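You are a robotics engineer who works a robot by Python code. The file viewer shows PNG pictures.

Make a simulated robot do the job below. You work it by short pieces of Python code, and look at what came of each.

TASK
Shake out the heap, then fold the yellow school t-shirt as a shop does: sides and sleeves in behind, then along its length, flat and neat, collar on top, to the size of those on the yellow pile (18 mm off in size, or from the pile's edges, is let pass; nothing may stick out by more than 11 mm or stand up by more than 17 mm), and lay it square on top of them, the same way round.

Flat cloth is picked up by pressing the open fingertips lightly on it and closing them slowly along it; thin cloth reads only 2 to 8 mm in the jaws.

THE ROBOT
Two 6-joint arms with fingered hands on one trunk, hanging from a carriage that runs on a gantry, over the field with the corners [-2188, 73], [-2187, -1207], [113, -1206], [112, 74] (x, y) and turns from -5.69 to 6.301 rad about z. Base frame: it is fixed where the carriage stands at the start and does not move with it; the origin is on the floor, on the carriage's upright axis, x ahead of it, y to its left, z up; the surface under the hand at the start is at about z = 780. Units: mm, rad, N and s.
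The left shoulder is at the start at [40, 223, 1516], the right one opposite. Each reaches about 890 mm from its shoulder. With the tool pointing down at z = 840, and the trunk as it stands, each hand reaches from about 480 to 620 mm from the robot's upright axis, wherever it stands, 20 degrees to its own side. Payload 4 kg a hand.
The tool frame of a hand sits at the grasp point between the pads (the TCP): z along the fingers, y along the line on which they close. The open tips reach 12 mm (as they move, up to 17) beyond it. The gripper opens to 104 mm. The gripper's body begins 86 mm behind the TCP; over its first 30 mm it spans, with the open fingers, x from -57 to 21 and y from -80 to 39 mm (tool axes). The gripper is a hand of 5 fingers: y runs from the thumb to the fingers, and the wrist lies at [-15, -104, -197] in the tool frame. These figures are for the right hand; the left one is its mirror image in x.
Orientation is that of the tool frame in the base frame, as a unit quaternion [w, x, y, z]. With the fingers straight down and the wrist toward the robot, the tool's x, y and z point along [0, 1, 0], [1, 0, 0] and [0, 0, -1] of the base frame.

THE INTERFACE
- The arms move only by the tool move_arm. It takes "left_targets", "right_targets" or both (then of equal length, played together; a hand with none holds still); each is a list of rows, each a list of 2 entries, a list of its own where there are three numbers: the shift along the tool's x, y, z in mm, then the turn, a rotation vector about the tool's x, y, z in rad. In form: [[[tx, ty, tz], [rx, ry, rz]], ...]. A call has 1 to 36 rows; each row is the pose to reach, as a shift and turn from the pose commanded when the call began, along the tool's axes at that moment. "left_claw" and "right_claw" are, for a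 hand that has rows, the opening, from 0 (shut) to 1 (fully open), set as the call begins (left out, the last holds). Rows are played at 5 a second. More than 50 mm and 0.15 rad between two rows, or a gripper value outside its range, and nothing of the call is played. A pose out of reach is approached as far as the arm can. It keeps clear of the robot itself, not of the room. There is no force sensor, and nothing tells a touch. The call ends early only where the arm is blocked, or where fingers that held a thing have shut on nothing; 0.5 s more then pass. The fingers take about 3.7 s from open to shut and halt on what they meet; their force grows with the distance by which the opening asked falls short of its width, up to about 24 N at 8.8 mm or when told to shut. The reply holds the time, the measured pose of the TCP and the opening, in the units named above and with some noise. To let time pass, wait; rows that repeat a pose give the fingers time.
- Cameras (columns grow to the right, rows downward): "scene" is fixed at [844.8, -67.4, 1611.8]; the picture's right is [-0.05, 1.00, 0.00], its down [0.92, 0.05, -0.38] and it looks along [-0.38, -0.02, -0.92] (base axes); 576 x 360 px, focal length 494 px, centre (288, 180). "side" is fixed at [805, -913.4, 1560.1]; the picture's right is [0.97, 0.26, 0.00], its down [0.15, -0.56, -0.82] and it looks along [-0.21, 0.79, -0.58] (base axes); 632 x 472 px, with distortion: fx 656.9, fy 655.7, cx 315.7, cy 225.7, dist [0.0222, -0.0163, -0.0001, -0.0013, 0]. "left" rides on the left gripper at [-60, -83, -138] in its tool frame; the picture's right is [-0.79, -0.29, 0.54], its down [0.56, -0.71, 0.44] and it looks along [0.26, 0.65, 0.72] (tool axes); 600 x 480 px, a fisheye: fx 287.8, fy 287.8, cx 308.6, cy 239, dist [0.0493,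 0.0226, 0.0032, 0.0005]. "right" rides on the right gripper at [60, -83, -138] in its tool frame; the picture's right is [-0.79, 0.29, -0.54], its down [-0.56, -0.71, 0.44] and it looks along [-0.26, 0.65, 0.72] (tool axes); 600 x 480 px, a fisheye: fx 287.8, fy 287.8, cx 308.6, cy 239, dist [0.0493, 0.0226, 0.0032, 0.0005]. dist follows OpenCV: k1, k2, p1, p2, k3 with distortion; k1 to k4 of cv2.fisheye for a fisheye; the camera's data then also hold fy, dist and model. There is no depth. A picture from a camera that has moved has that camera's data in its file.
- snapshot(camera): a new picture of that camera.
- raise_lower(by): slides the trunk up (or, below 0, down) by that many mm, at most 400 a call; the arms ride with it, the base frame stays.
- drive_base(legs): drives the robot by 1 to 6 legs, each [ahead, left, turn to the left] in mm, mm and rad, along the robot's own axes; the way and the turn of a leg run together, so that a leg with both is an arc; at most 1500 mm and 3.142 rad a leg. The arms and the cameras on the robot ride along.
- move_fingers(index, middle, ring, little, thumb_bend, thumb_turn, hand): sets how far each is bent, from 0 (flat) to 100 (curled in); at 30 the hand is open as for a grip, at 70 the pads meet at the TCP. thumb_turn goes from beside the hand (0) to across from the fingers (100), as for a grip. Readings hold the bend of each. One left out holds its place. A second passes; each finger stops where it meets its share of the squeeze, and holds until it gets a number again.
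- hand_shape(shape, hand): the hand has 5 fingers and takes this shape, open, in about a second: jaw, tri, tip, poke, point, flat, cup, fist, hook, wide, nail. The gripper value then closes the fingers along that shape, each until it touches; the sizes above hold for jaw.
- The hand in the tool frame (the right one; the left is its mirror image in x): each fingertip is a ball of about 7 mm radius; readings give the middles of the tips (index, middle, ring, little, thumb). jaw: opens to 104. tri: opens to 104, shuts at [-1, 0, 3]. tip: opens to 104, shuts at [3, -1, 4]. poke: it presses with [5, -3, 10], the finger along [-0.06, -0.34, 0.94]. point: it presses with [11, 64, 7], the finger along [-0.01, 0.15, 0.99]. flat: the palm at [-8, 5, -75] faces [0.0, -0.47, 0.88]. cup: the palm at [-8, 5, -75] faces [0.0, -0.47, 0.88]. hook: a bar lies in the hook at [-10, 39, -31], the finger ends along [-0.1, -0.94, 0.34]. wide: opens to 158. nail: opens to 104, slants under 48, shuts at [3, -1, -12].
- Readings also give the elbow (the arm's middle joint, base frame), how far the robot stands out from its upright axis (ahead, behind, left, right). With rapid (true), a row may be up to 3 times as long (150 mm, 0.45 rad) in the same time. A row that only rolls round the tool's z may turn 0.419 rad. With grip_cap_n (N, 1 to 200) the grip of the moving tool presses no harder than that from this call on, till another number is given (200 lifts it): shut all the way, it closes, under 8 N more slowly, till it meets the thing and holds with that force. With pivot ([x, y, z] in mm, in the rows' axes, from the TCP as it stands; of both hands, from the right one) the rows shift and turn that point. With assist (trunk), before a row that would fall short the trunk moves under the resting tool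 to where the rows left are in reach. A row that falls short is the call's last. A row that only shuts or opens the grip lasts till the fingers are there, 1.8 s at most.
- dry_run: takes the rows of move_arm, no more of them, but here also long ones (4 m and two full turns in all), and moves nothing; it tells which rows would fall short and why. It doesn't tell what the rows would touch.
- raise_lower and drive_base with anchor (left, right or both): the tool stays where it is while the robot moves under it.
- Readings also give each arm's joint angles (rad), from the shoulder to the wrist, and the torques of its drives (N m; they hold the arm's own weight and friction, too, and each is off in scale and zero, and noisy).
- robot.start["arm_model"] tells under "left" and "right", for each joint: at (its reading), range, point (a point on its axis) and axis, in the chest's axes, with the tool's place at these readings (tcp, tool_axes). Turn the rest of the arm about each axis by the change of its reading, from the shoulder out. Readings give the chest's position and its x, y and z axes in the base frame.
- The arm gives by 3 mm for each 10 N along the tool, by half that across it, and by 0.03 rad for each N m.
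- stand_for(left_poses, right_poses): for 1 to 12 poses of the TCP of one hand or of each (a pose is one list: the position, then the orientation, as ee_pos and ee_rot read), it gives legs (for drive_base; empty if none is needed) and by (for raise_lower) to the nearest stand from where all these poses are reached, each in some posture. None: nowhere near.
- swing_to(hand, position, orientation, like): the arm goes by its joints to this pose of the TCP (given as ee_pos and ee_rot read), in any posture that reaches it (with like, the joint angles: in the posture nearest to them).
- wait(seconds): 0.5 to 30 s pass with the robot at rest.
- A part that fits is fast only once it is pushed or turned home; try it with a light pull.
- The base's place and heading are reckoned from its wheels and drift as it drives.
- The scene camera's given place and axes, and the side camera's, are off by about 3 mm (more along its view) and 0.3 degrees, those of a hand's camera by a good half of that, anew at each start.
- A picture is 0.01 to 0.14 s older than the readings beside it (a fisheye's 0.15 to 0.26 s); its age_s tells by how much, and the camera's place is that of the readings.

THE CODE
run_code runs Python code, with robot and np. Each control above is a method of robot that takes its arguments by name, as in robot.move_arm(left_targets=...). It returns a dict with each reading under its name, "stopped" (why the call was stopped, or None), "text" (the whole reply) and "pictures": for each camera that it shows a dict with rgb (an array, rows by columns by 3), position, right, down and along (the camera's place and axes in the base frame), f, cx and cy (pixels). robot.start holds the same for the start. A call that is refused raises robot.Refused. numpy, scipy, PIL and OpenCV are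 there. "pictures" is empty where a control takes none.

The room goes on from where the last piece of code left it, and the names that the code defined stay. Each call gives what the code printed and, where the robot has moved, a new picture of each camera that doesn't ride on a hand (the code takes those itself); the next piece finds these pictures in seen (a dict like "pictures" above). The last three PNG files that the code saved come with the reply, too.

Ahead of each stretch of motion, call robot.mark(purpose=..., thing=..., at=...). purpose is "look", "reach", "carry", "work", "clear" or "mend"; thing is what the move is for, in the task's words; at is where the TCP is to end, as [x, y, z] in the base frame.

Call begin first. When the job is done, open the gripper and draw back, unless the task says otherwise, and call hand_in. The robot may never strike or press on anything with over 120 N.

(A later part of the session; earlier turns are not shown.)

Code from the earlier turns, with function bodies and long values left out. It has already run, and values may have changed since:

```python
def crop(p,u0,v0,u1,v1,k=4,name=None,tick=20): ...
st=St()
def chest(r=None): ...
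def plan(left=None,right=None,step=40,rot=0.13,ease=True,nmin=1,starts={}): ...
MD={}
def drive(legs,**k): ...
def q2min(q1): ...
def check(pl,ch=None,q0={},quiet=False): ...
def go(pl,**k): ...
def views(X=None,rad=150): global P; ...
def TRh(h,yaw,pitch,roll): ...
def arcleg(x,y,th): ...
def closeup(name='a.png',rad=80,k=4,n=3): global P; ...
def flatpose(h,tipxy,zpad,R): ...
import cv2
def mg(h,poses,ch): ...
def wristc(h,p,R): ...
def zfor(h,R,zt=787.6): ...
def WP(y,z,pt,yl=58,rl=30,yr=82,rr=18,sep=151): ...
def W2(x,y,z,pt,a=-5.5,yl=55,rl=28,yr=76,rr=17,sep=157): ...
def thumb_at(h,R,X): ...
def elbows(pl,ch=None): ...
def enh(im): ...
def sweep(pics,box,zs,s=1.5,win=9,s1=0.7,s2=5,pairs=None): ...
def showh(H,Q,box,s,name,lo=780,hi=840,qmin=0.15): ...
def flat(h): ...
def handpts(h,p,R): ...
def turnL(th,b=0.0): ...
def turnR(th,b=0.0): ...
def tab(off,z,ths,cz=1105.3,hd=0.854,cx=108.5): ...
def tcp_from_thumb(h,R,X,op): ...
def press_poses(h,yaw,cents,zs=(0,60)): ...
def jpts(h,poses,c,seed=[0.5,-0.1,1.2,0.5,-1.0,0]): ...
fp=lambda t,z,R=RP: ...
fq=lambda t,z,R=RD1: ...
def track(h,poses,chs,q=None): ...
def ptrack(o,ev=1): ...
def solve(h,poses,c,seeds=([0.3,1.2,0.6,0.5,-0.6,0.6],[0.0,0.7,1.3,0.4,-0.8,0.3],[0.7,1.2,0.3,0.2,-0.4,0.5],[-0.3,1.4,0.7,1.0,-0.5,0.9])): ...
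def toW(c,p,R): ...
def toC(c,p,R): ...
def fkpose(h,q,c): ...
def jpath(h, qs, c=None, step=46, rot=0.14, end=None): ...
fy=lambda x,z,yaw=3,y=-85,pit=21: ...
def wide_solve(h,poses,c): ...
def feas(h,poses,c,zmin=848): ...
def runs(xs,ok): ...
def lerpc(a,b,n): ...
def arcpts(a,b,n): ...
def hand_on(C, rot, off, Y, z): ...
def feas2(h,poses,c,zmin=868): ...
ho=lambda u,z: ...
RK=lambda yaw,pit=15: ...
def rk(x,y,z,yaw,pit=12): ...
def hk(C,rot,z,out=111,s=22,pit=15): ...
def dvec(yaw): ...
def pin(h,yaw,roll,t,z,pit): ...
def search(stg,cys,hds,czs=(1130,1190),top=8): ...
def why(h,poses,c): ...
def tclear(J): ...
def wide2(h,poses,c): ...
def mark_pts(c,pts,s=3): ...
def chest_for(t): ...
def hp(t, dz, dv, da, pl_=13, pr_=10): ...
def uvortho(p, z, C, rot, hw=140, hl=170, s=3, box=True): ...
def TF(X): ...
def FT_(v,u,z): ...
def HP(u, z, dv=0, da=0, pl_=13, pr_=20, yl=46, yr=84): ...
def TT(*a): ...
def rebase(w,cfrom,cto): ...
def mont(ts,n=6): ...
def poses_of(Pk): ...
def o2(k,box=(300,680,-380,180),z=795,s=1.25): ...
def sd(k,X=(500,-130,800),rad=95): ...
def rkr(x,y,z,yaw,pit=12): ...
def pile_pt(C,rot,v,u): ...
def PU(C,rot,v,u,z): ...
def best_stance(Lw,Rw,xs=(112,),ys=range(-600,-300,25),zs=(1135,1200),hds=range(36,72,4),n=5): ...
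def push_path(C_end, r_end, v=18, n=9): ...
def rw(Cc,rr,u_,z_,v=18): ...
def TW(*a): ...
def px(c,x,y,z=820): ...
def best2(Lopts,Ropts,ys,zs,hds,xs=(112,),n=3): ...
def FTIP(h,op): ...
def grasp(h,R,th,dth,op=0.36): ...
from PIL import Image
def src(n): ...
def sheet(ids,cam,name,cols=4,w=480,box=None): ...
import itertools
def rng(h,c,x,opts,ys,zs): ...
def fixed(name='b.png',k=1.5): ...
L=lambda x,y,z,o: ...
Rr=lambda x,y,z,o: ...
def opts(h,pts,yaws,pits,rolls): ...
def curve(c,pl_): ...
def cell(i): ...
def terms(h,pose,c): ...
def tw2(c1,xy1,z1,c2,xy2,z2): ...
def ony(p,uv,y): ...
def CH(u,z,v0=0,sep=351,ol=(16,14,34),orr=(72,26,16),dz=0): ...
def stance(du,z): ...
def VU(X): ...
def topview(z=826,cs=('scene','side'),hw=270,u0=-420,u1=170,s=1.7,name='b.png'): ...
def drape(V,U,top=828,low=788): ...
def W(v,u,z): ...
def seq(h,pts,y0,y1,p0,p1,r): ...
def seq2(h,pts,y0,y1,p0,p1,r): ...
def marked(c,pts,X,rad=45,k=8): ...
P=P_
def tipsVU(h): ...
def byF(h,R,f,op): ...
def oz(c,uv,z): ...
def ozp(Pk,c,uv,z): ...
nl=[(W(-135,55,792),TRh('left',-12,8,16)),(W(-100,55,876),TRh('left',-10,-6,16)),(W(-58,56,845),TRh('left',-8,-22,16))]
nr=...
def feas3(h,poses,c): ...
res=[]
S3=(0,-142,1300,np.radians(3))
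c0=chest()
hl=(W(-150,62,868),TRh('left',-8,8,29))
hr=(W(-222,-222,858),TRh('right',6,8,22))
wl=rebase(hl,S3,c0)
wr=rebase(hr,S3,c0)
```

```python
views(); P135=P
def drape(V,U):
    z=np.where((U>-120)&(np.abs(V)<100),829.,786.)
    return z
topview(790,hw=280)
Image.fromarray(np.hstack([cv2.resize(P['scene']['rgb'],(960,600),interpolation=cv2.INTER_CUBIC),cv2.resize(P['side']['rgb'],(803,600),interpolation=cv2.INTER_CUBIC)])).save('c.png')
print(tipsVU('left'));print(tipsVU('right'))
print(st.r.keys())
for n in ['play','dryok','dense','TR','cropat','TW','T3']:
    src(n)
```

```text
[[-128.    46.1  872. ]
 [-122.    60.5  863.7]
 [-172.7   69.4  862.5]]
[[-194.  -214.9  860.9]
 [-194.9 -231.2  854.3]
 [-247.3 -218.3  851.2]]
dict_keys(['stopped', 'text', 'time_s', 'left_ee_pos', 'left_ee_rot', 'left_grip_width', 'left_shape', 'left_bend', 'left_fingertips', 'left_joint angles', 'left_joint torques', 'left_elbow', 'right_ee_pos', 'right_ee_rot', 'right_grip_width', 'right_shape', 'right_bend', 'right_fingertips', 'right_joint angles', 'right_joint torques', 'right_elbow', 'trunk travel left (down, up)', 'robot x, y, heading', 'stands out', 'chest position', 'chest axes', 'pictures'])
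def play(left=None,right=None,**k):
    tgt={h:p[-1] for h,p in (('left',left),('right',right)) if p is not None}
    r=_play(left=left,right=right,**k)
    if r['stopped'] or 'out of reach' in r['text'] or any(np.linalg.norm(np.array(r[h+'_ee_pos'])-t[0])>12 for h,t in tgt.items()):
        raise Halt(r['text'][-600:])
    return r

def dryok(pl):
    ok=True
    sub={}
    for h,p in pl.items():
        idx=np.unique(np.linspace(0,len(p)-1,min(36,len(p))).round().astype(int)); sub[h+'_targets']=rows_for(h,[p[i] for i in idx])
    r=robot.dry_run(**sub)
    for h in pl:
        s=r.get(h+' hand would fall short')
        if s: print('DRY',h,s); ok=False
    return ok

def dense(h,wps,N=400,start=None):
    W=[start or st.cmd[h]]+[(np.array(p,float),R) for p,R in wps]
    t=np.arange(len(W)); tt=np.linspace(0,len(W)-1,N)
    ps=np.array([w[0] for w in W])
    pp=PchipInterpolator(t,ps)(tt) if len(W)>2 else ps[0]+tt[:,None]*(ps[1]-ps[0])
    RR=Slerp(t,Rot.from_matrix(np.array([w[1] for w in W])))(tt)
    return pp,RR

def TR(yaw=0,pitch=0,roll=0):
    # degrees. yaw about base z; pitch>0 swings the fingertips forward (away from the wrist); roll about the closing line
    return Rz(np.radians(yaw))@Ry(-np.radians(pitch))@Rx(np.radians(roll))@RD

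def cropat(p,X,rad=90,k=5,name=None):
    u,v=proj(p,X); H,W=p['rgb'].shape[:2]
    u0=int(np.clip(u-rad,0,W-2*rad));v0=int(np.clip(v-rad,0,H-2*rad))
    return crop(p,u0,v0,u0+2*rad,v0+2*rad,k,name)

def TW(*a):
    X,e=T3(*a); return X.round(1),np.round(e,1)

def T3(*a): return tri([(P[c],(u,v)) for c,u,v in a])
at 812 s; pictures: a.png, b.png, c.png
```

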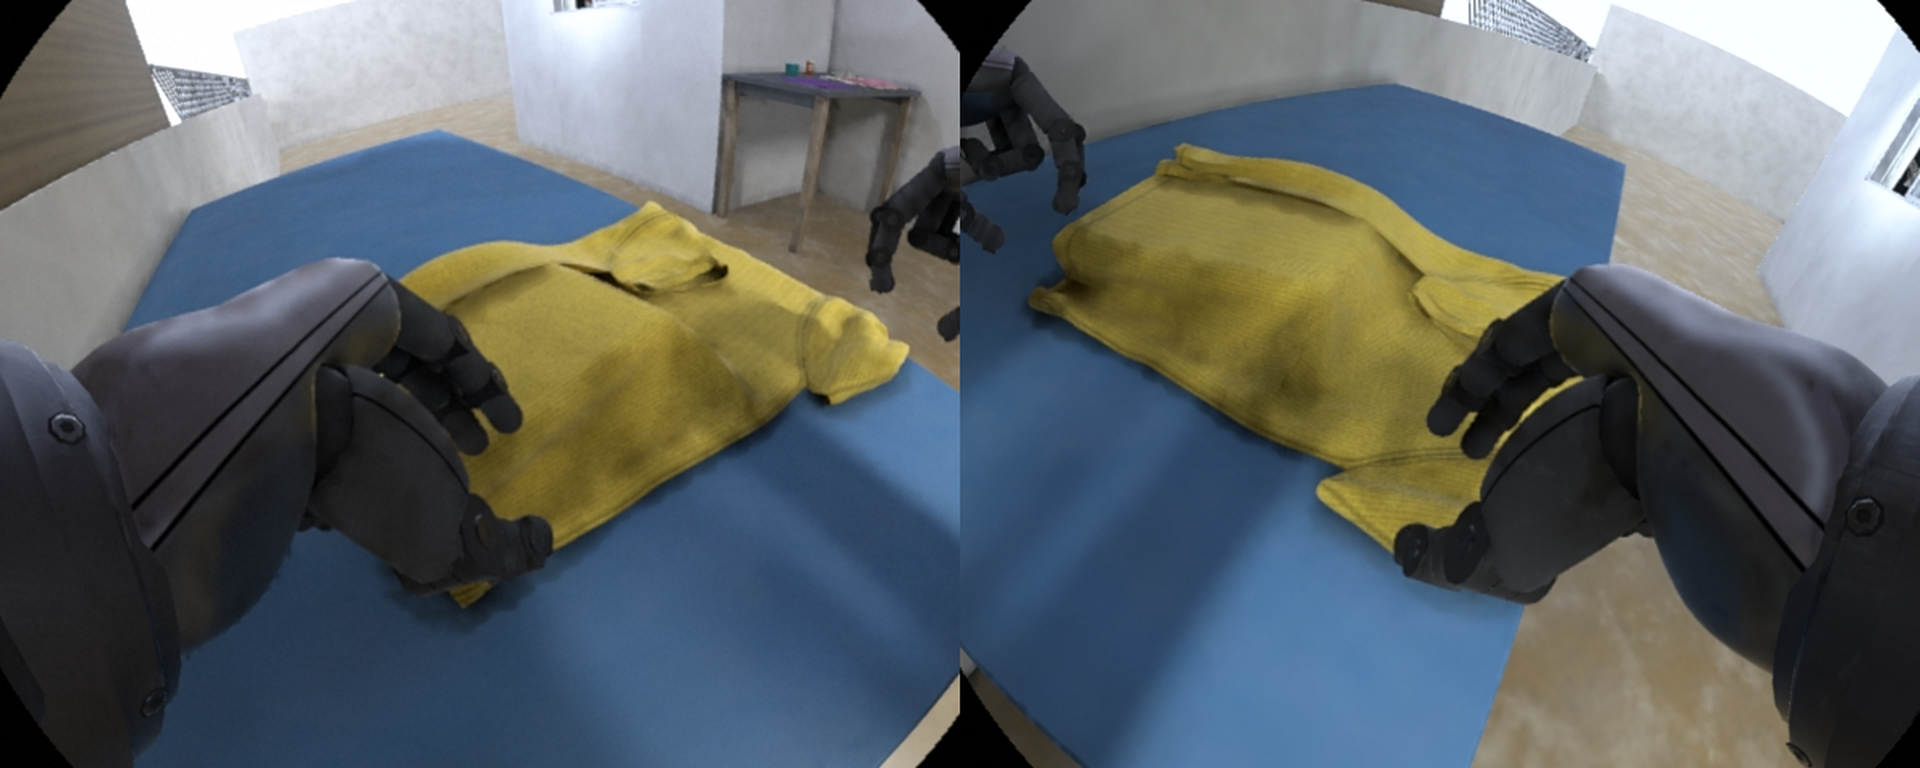

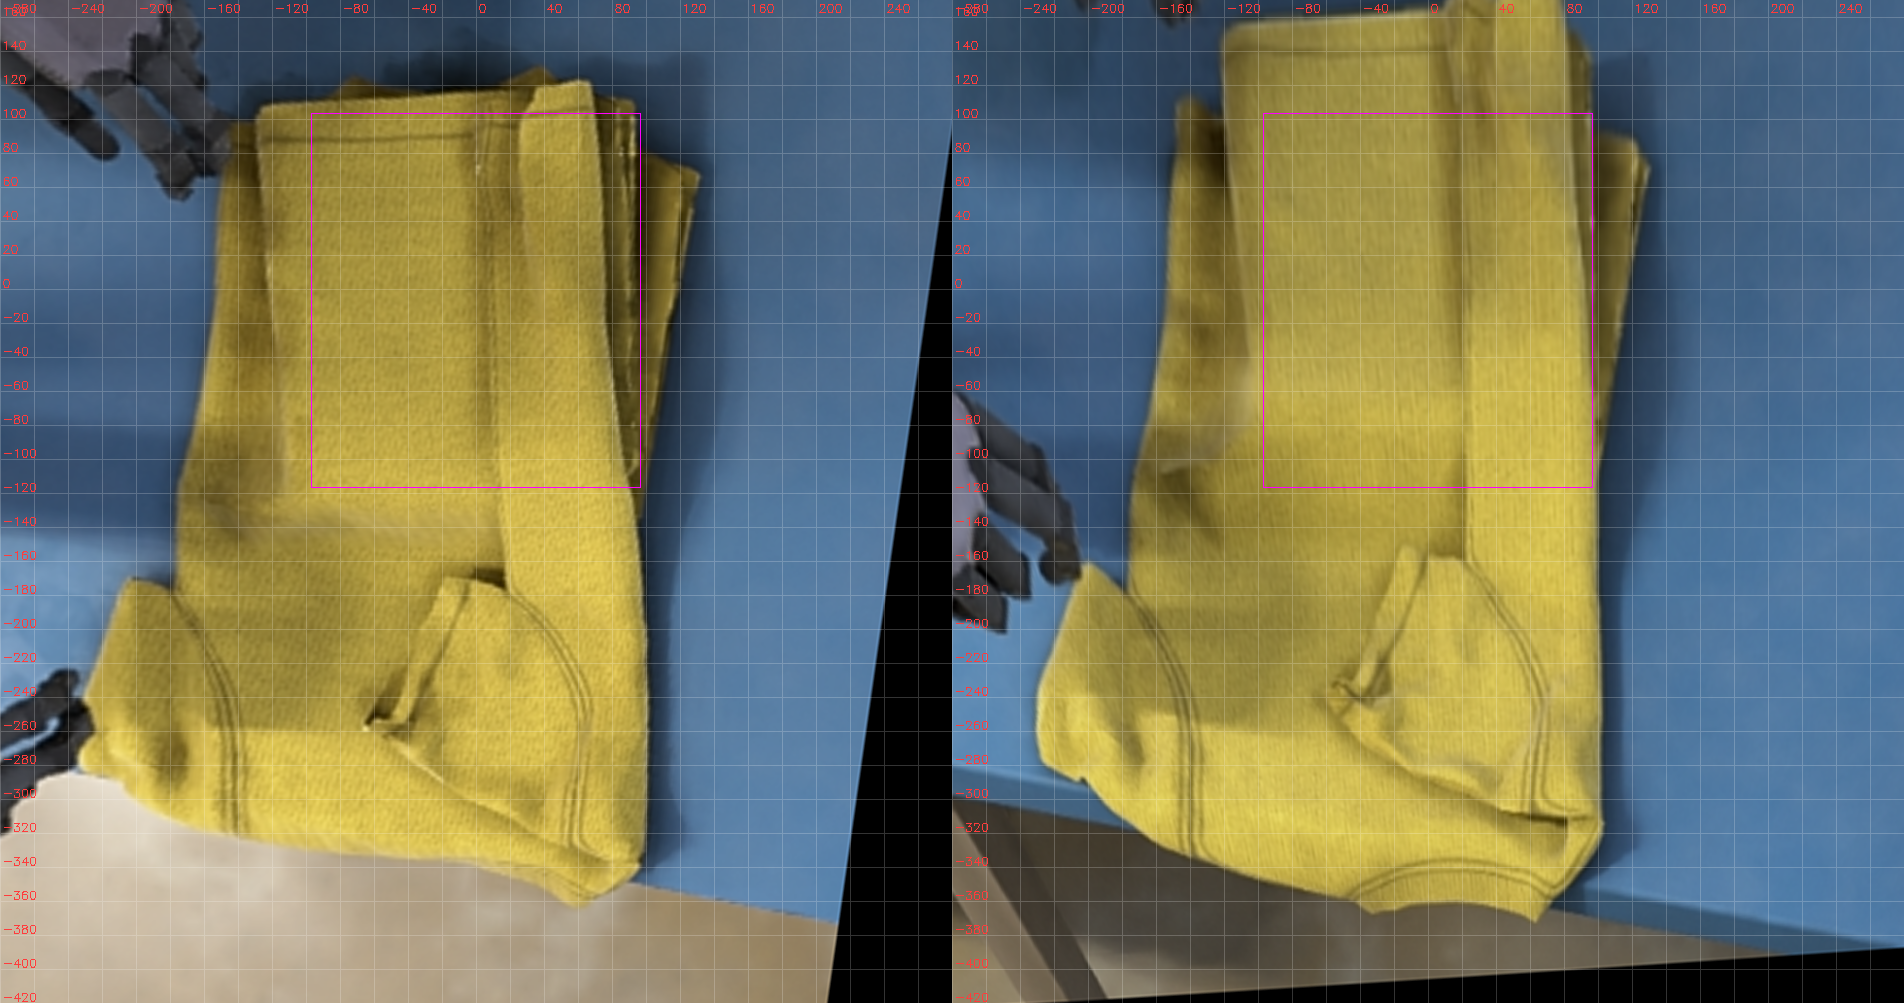

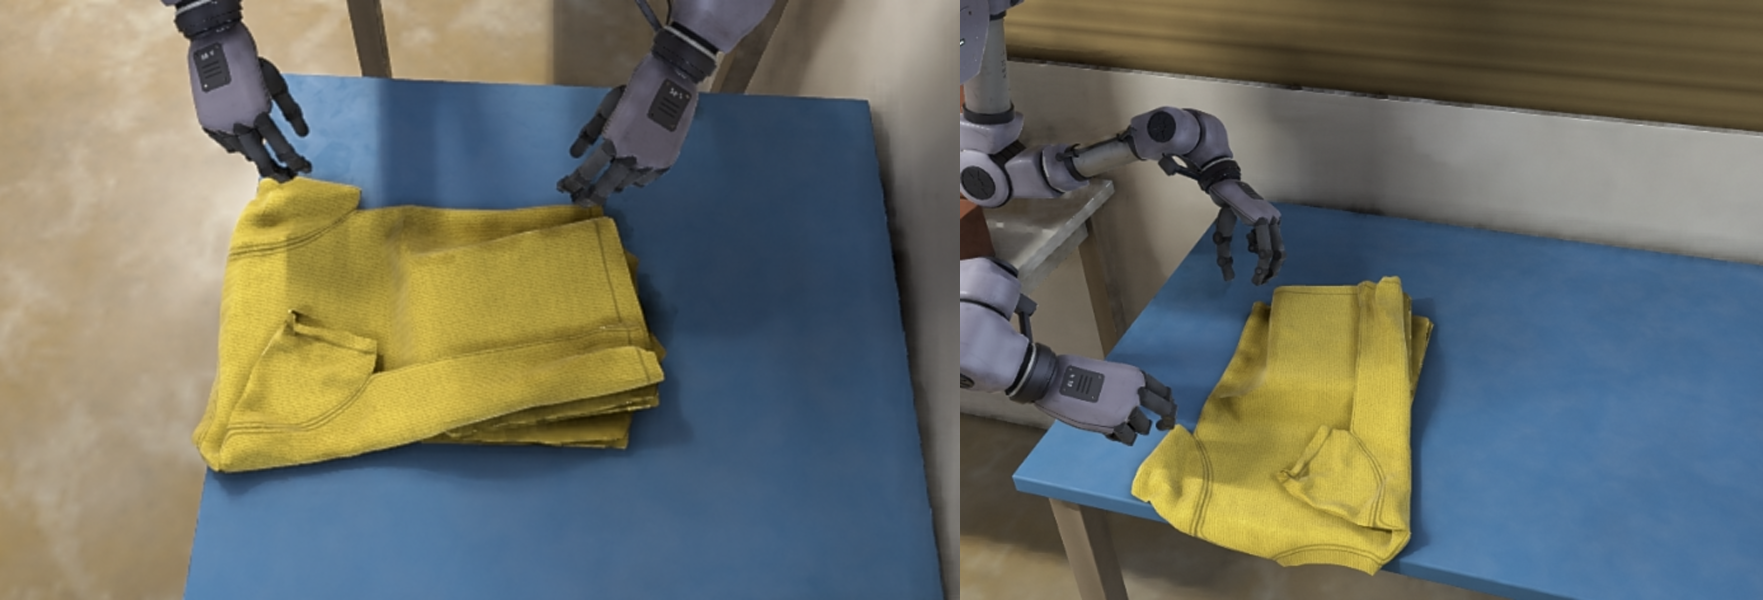

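```python
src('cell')
i=0
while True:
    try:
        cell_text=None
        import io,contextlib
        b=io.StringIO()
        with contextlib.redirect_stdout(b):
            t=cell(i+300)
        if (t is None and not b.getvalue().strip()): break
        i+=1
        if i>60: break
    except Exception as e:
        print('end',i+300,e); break
N=i+300; print(N)
```

```text
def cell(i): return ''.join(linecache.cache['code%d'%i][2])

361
at 812 s; pictures: none, as the robot has not moved
```

```python
Image.fromarray(np.hstack([crop(P['right'],20,120,200,280,6),crop(P['side'],225,205,305,305,9)[np.minimum(np.arange(960),899)]])).save('a.png')
Image.fromarray(np.hstack([crop(P['left'],480,160,590,270,8),crop(P['side'],120,315,230,425,8)])).save('b.png')
Image.fromarray(np.vstack([crop(P['scene'],110,90,390,180,7)])).save('c.png')
```

```text
at 812 s; pictures: a.png, b.png, c.png
```

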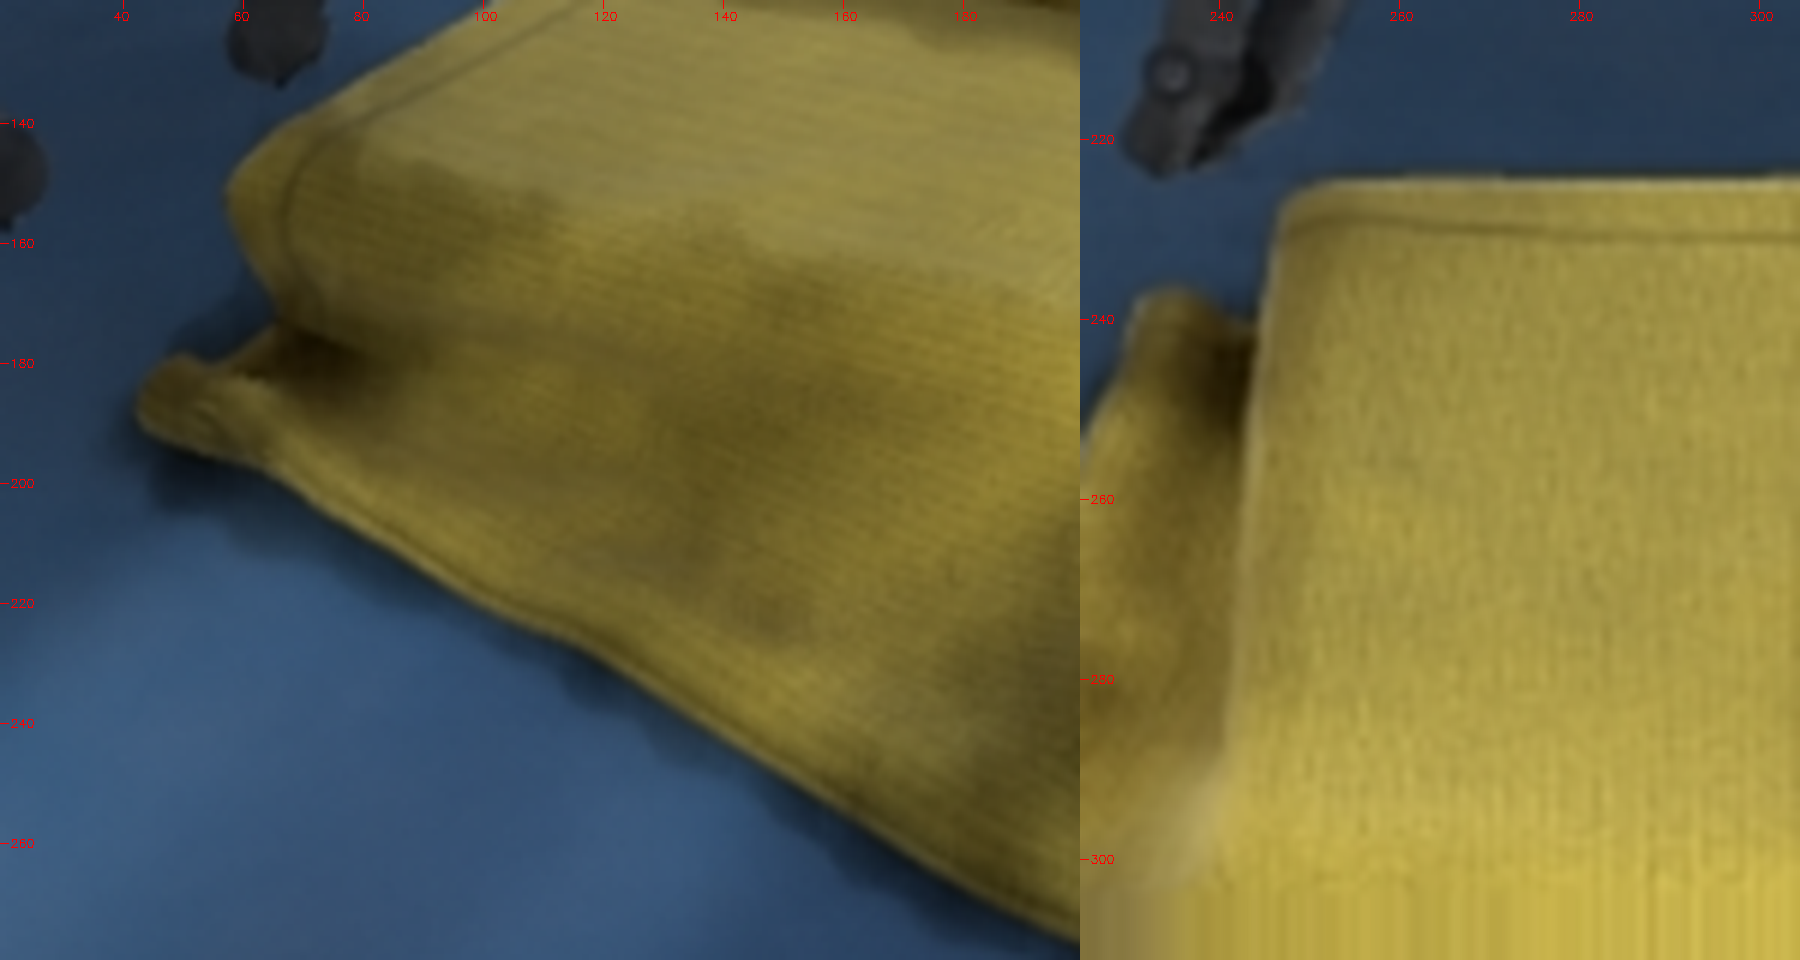

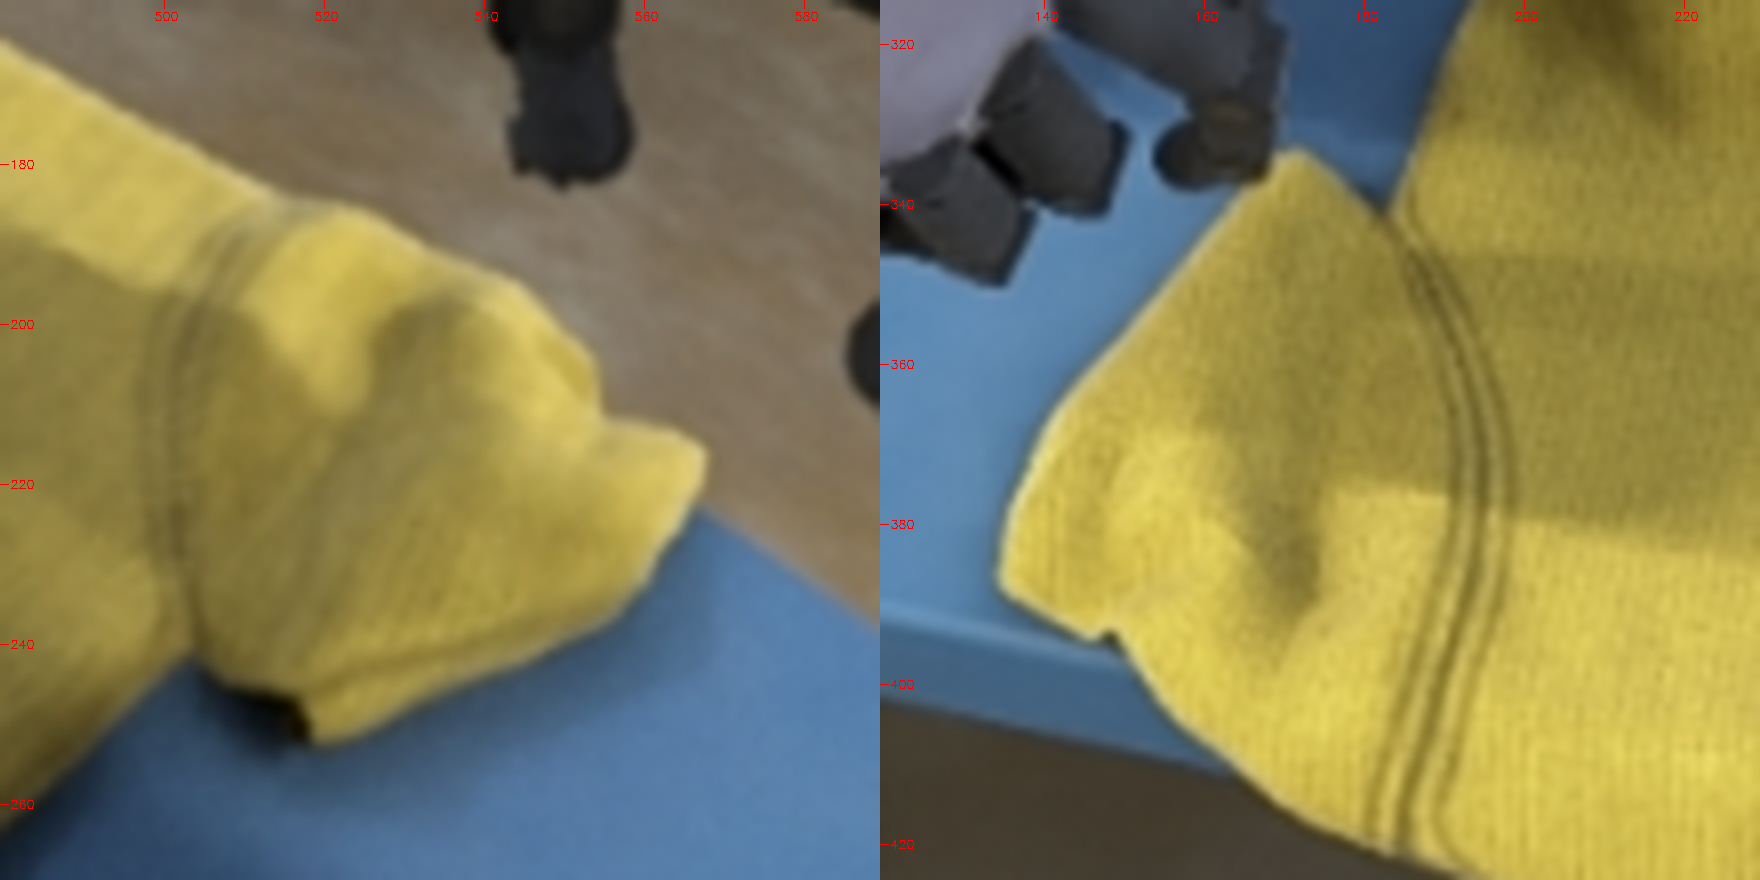

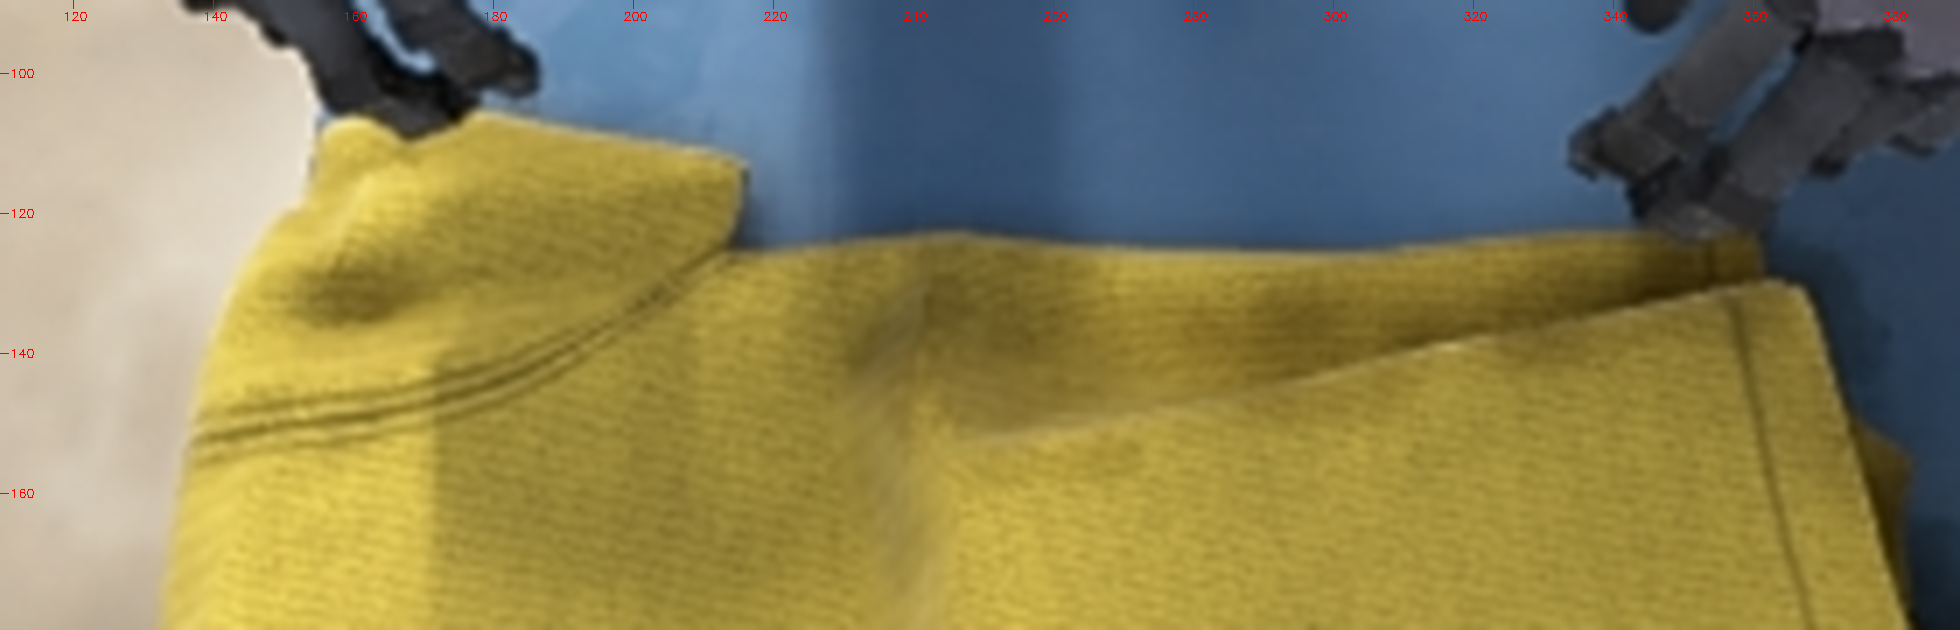

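```python
RL=TRh('left',-4,11,27); RR=TRh('right',6,4,21)
oL=byF('left',RL,W(-128,48,796),0.34); oR=byF('right',RR,W(-186,-225,795.5),0.36)
for h,o,op in (('left',oL,0.34),('right',oR,0.36)):
    print(h,[VU(t).tolist() for t in FTIP(h,op)@o[1].T+o[0]],terms(h,o,chest()))
    print('  hand',[VU(t).round().tolist() for t in handpts(h,*o)][:6])
pl=plan(left=[(oL[0]+W(-8,0,42)-W(0,0,0),RL),oL],right=[(oR[0]+[0,0,36],RR),oR],step=10,rot=0.06)
print(check(pl))
```

```text
left [[-130.9, 40.0, 800.1], [-125.1, 56.0, 791.9], [-175.6, 60.4, 787.8]] m -0.22 lim 0.27 body 0.06 q [-0.34 -0.13  2.04  0.51 -0.97 -0.23] elb [-52  33 968] wr [256 115 941]
  hand [[-154.0, 106.0, 830.0], [-151.0, 123.0, 829.0], [-137.0, 95.0, 818.0], [-135.0, 114.0, 819.0], [-118.0, 97.0, 829.0], [-119.0, 117.0, 827.0]]
right [[-185.5, -216.2, 798.7], [-186.5, -233.8, 792.3], [-237.7, -220.0, 793.2]] m -0.13 lim 0.26 body 0.05 q [-0.36 -0.14  2.11  0.3  -1.07 -0.09] elb [ -43 -320  971] wr [ 270 -379  969]
  hand [[-227.0, -266.0, 839.0], [-230.0, -284.0, 840.0], [-209.0, -264.0, 824.0], [-213.0, -282.0, 827.0], [-190.0, -271.0, 834.0], [-198.0, -290.0, 834.0]]
left n 9 maxerr 0.0  body 0.02@3 lim 0.23 |q5| 0.97 dq 0.05 elb y<49 z>962 wr y<132 z>941 end [-0.34 -0.13  2.04  0.51 -0.97 -0.23]
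right n 9 maxerr 0.0  body 0.03@0 lim 0.21 |q5| 1.07 dq 0.03 elb y<-312 z>971 wr y<-379 z>969 end [-0.36 -0.14  2.11  0.3  -1.07 -0.09]
True
at 812 s; pictures: none, as the robot has not moved
```

```python
for o in [(0,11,27),(4,11,27),(8,11,27),(4,11,22),(8,11,32),(4,14,30)]:
    R_=TRh('left',*o); q=byF('left',R_,W(-128,48,796),0.34); c_=byF('left',R_,W(-130,48,795),0.0)
    print(o,terms('left',q,chest())[:26],'|',terms('left',c_,chest())[:26],[VU(t).round().tolist() for t in handpts('left',*q)][4:6],[VU(t).round().tolist() for t in handpts('left',*c_)][2:6])
```

```text
(0, 11, 27) m -0.27 lim 0.22 body 0.01 | m -0.13 lim 0.22 body 0.01 [[-122.0, 97.0, 829.0], [-123.0, 118.0, 827.0]] [[-126.0, 91.0, 820.0], [-124.0, 110.0, 821.0], [-106.0, 94.0, 832.0], [-108.0, 114.0, 830.0]]
(4, 11, 27) m -0.31 lim 0.16 body -0.0 | m -0.17 lim 0.17 body -0.0 [[-125.0, 98.0, 829.0], [-128.0, 118.0, 827.0]] [[-128.0, 92.0, 820.0], [-128.0, 110.0, 821.0], [-110.0, 96.0, 832.0], [-113.0, 116.0, 830.0]]
(8, 11, 27) m -0.34 lim 0.11 body -0.1 | m -0.27 lim 0.12 body -0.0 [[-128.0, 98.0, 829.0], [-133.0, 118.0, 827.0]] [[-132.0, 92.0, 820.0], [-133.0, 110.0, 821.0], [-113.0, 97.0, 832.0], [-118.0, 117.0, 830.0]]
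(4, 11, 22) m -0.38 lim 0.08 body -0.1 | m -0.36 lim 0.09 body -0.1 [[-126.0, 95.0, 834.0], [-130.0, 115.0, 833.0]] [[-130.0, 89.0, 824.0], [-130.0, 108.0, 826.0], [-111.0, 93.0, 836.0], [-115.0, 113.0, 835.0]]
(8, 11, 32) m -0.38 lim 0.19 body -0.0 | m -0.24 lim 0.20 body -0.0 [[-128.0, 100.0, 825.0], [-132.0, 120.0, 821.0]] [[-131.0, 94.0, 816.0], [-132.0, 112.0, 816.0], [-112.0, 100.0, 827.0], [-116.0, 119.0, 824.0]]
(4, 14, 30) m -0.40 lim 0.22 body 0.01 | m -0.26 lim 0.22 body 0.01 [[-126.0, 100.0, 827.0], [-129.0, 120.0, 823.0]] [[-129.0, 93.0, 818.0], [-129.0, 112.0, 818.0], [-111.0, 97.0, 830.0], [-114.0, 118.0, 826.0]]
at 812 s; pictures: none, as the robot has not moved
```

```python
for o in [(-3,20,24),(-3,24,24),(-6,24,24),(-6,22,20),(-2,22,27)]:
    R_=TRh('left',*o); c_=byF('left',R_,W(-133,48,795),0.0)
    print(o,terms('left',c_,chest()),[VU(t).tolist() for t in FTIP('left',0)@R_.T+c_[0]],[VU(t).round().tolist() for t in handpts('left',*c_)][2:6])
```

```text
(-3, 20, 24) m -0.33 lim 0.23 body 0.02 q [-0.37 -0.17  2.02  0.56 -0.78 -0.39] elb [-63  21 973] wr [242 102 924] [[-136.3, 39.9, 798.5], [-129.7, 56.1, 791.5], [-146.8, 51.0, 791.3]] [[-131.0, 91.0, 821.0], [-129.0, 110.0, 823.0], [-114.0, 93.0, 836.0], [-115.0, 113.0, 834.0]]
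(-3, 24, 24) m -0.42 lim 0.25 body 0.04 q [-0.4  -0.15  2.01  0.66 -0.7  -0.48] elb [-72  27 974] wr [234 103 913] [[-136.5, 40.0, 798.4], [-129.5, 56.0, 791.6], [-146.5, 51.0, 790.3]] [[-133.0, 91.0, 821.0], [-131.0, 110.0, 822.0], [-117.0, 93.0, 836.0], [-118.0, 114.0, 834.0]]
(-6, 24, 24) m -0.38 lim 0.29 body 0.08 q [-0.38 -0.11  2.01  0.71 -0.74 -0.5 ] elb [-68  41 971] wr [239 112 913] [[-137.0, 40.2, 798.4], [-129.0, 55.8, 791.6], [-146.3, 51.7, 790.3]] [[-131.0, 91.0, 821.0], [-128.0, 110.0, 822.0], [-115.0, 92.0, 836.0], [-114.0, 113.0, 834.0]]
(-6, 22, 20) m -0.35 lim 0.22 body 0.01 q [-0.38 -0.18  2.03  0.56 -0.77 -0.48] elb [-65  16 975] wr [240  99 924] [[-136.7, 39.8, 797.9], [-129.3, 56.2, 792.1], [-146.5, 51.6, 790.8]] [[-131.0, 89.0, 824.0], [-129.0, 108.0, 826.0], [-115.0, 90.0, 839.0], [-115.0, 110.0, 838.0]]
(-2, 22, 27) m -0.38 lim 0.28 body 0.07 q [-0.38 -0.12  2.01  0.67 -0.73 -0.42] elb [-68  36 972] wr [238 109 914] [[-136.4, 40.1, 798.8], [-129.6, 55.9, 791.2], [-146.7, 50.8, 790.8]] [[-132.0, 92.0, 819.0], [-130.0, 111.0, 820.0], [-115.0, 95.0, 834.0], [-116.0, 115.0, 831.0]]
at 812 s; pictures: none, as the robot has not moved
```

```python
RL=TRh('left',-3,11,26); RR=TRh('right',6,4,21)
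oL=byF('left',RL,W(-129,48,796),0.34); oR=byF('right',RR,W(-186,-225,795.5),0.36)
robot.mark(purpose='reach',thing='near side and near cuff of the yellow school t-shirt',at=oR[0].round().tolist())
pl=plan(left=[(oL[0]+W(-7,0,42)-W(0,0,0),TRh('left',-5,10,28)),oL],right=[(oR[0]+[0,0,36],RR),oR],step=10,rot=0.06)
go(pl)
print(tipsVU('left'),tipsVU('right'))
P136=closeup('b.png'); topview(790,hw=280,name='c.png')
```

```text
left n 9 maxerr 0.0  body 0.03@7 lim 0.24 |q5| 0.96 dq 0.05 elb y<51 z>962 wr y<133 z>943 end [-0.35 -0.16  2.05  0.46 -0.96 -0.23]
right n 9 maxerr 0.0  body 0.03@0 lim 0.21 |q5| 1.07 dq 0.03 elb y<-312 z>971 wr y<-379 z>969 end [-0.36 -0.14  2.11  0.3  -1.07 -0.09]
t 813.9 stopped None chest [   0.3   -141.7   1300.1      0.053]
  left [380.7   2.3 797.3] err [-1.   0.1  1.9] rot err 0.005 w 36.1 q [-0.35 -0.16  0.    2.05  0.46 -0.96 -0.23] elb [-56.0, 22.0, 971.0]
  right [ 375.7 -282.7  797.8] err [-1.3 -0.3 -0.2] rot err 0.004 w 36.5 q [-0.36 -0.14  0.    2.12  0.3  -1.07 -0.09] elb [-44.0, -320.0, 971.0]
[[-132.    40.3  801.7]
 [-127.    55.7  794.3]
 [-178.6   59.5  789.4]] [[-186.4 -217.   798.8]
 [-187.8 -233.4  792.6]
 [-240.2 -220.6  793.1]]
at 814 s; pictures: scene, side, b.png, c.png
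```

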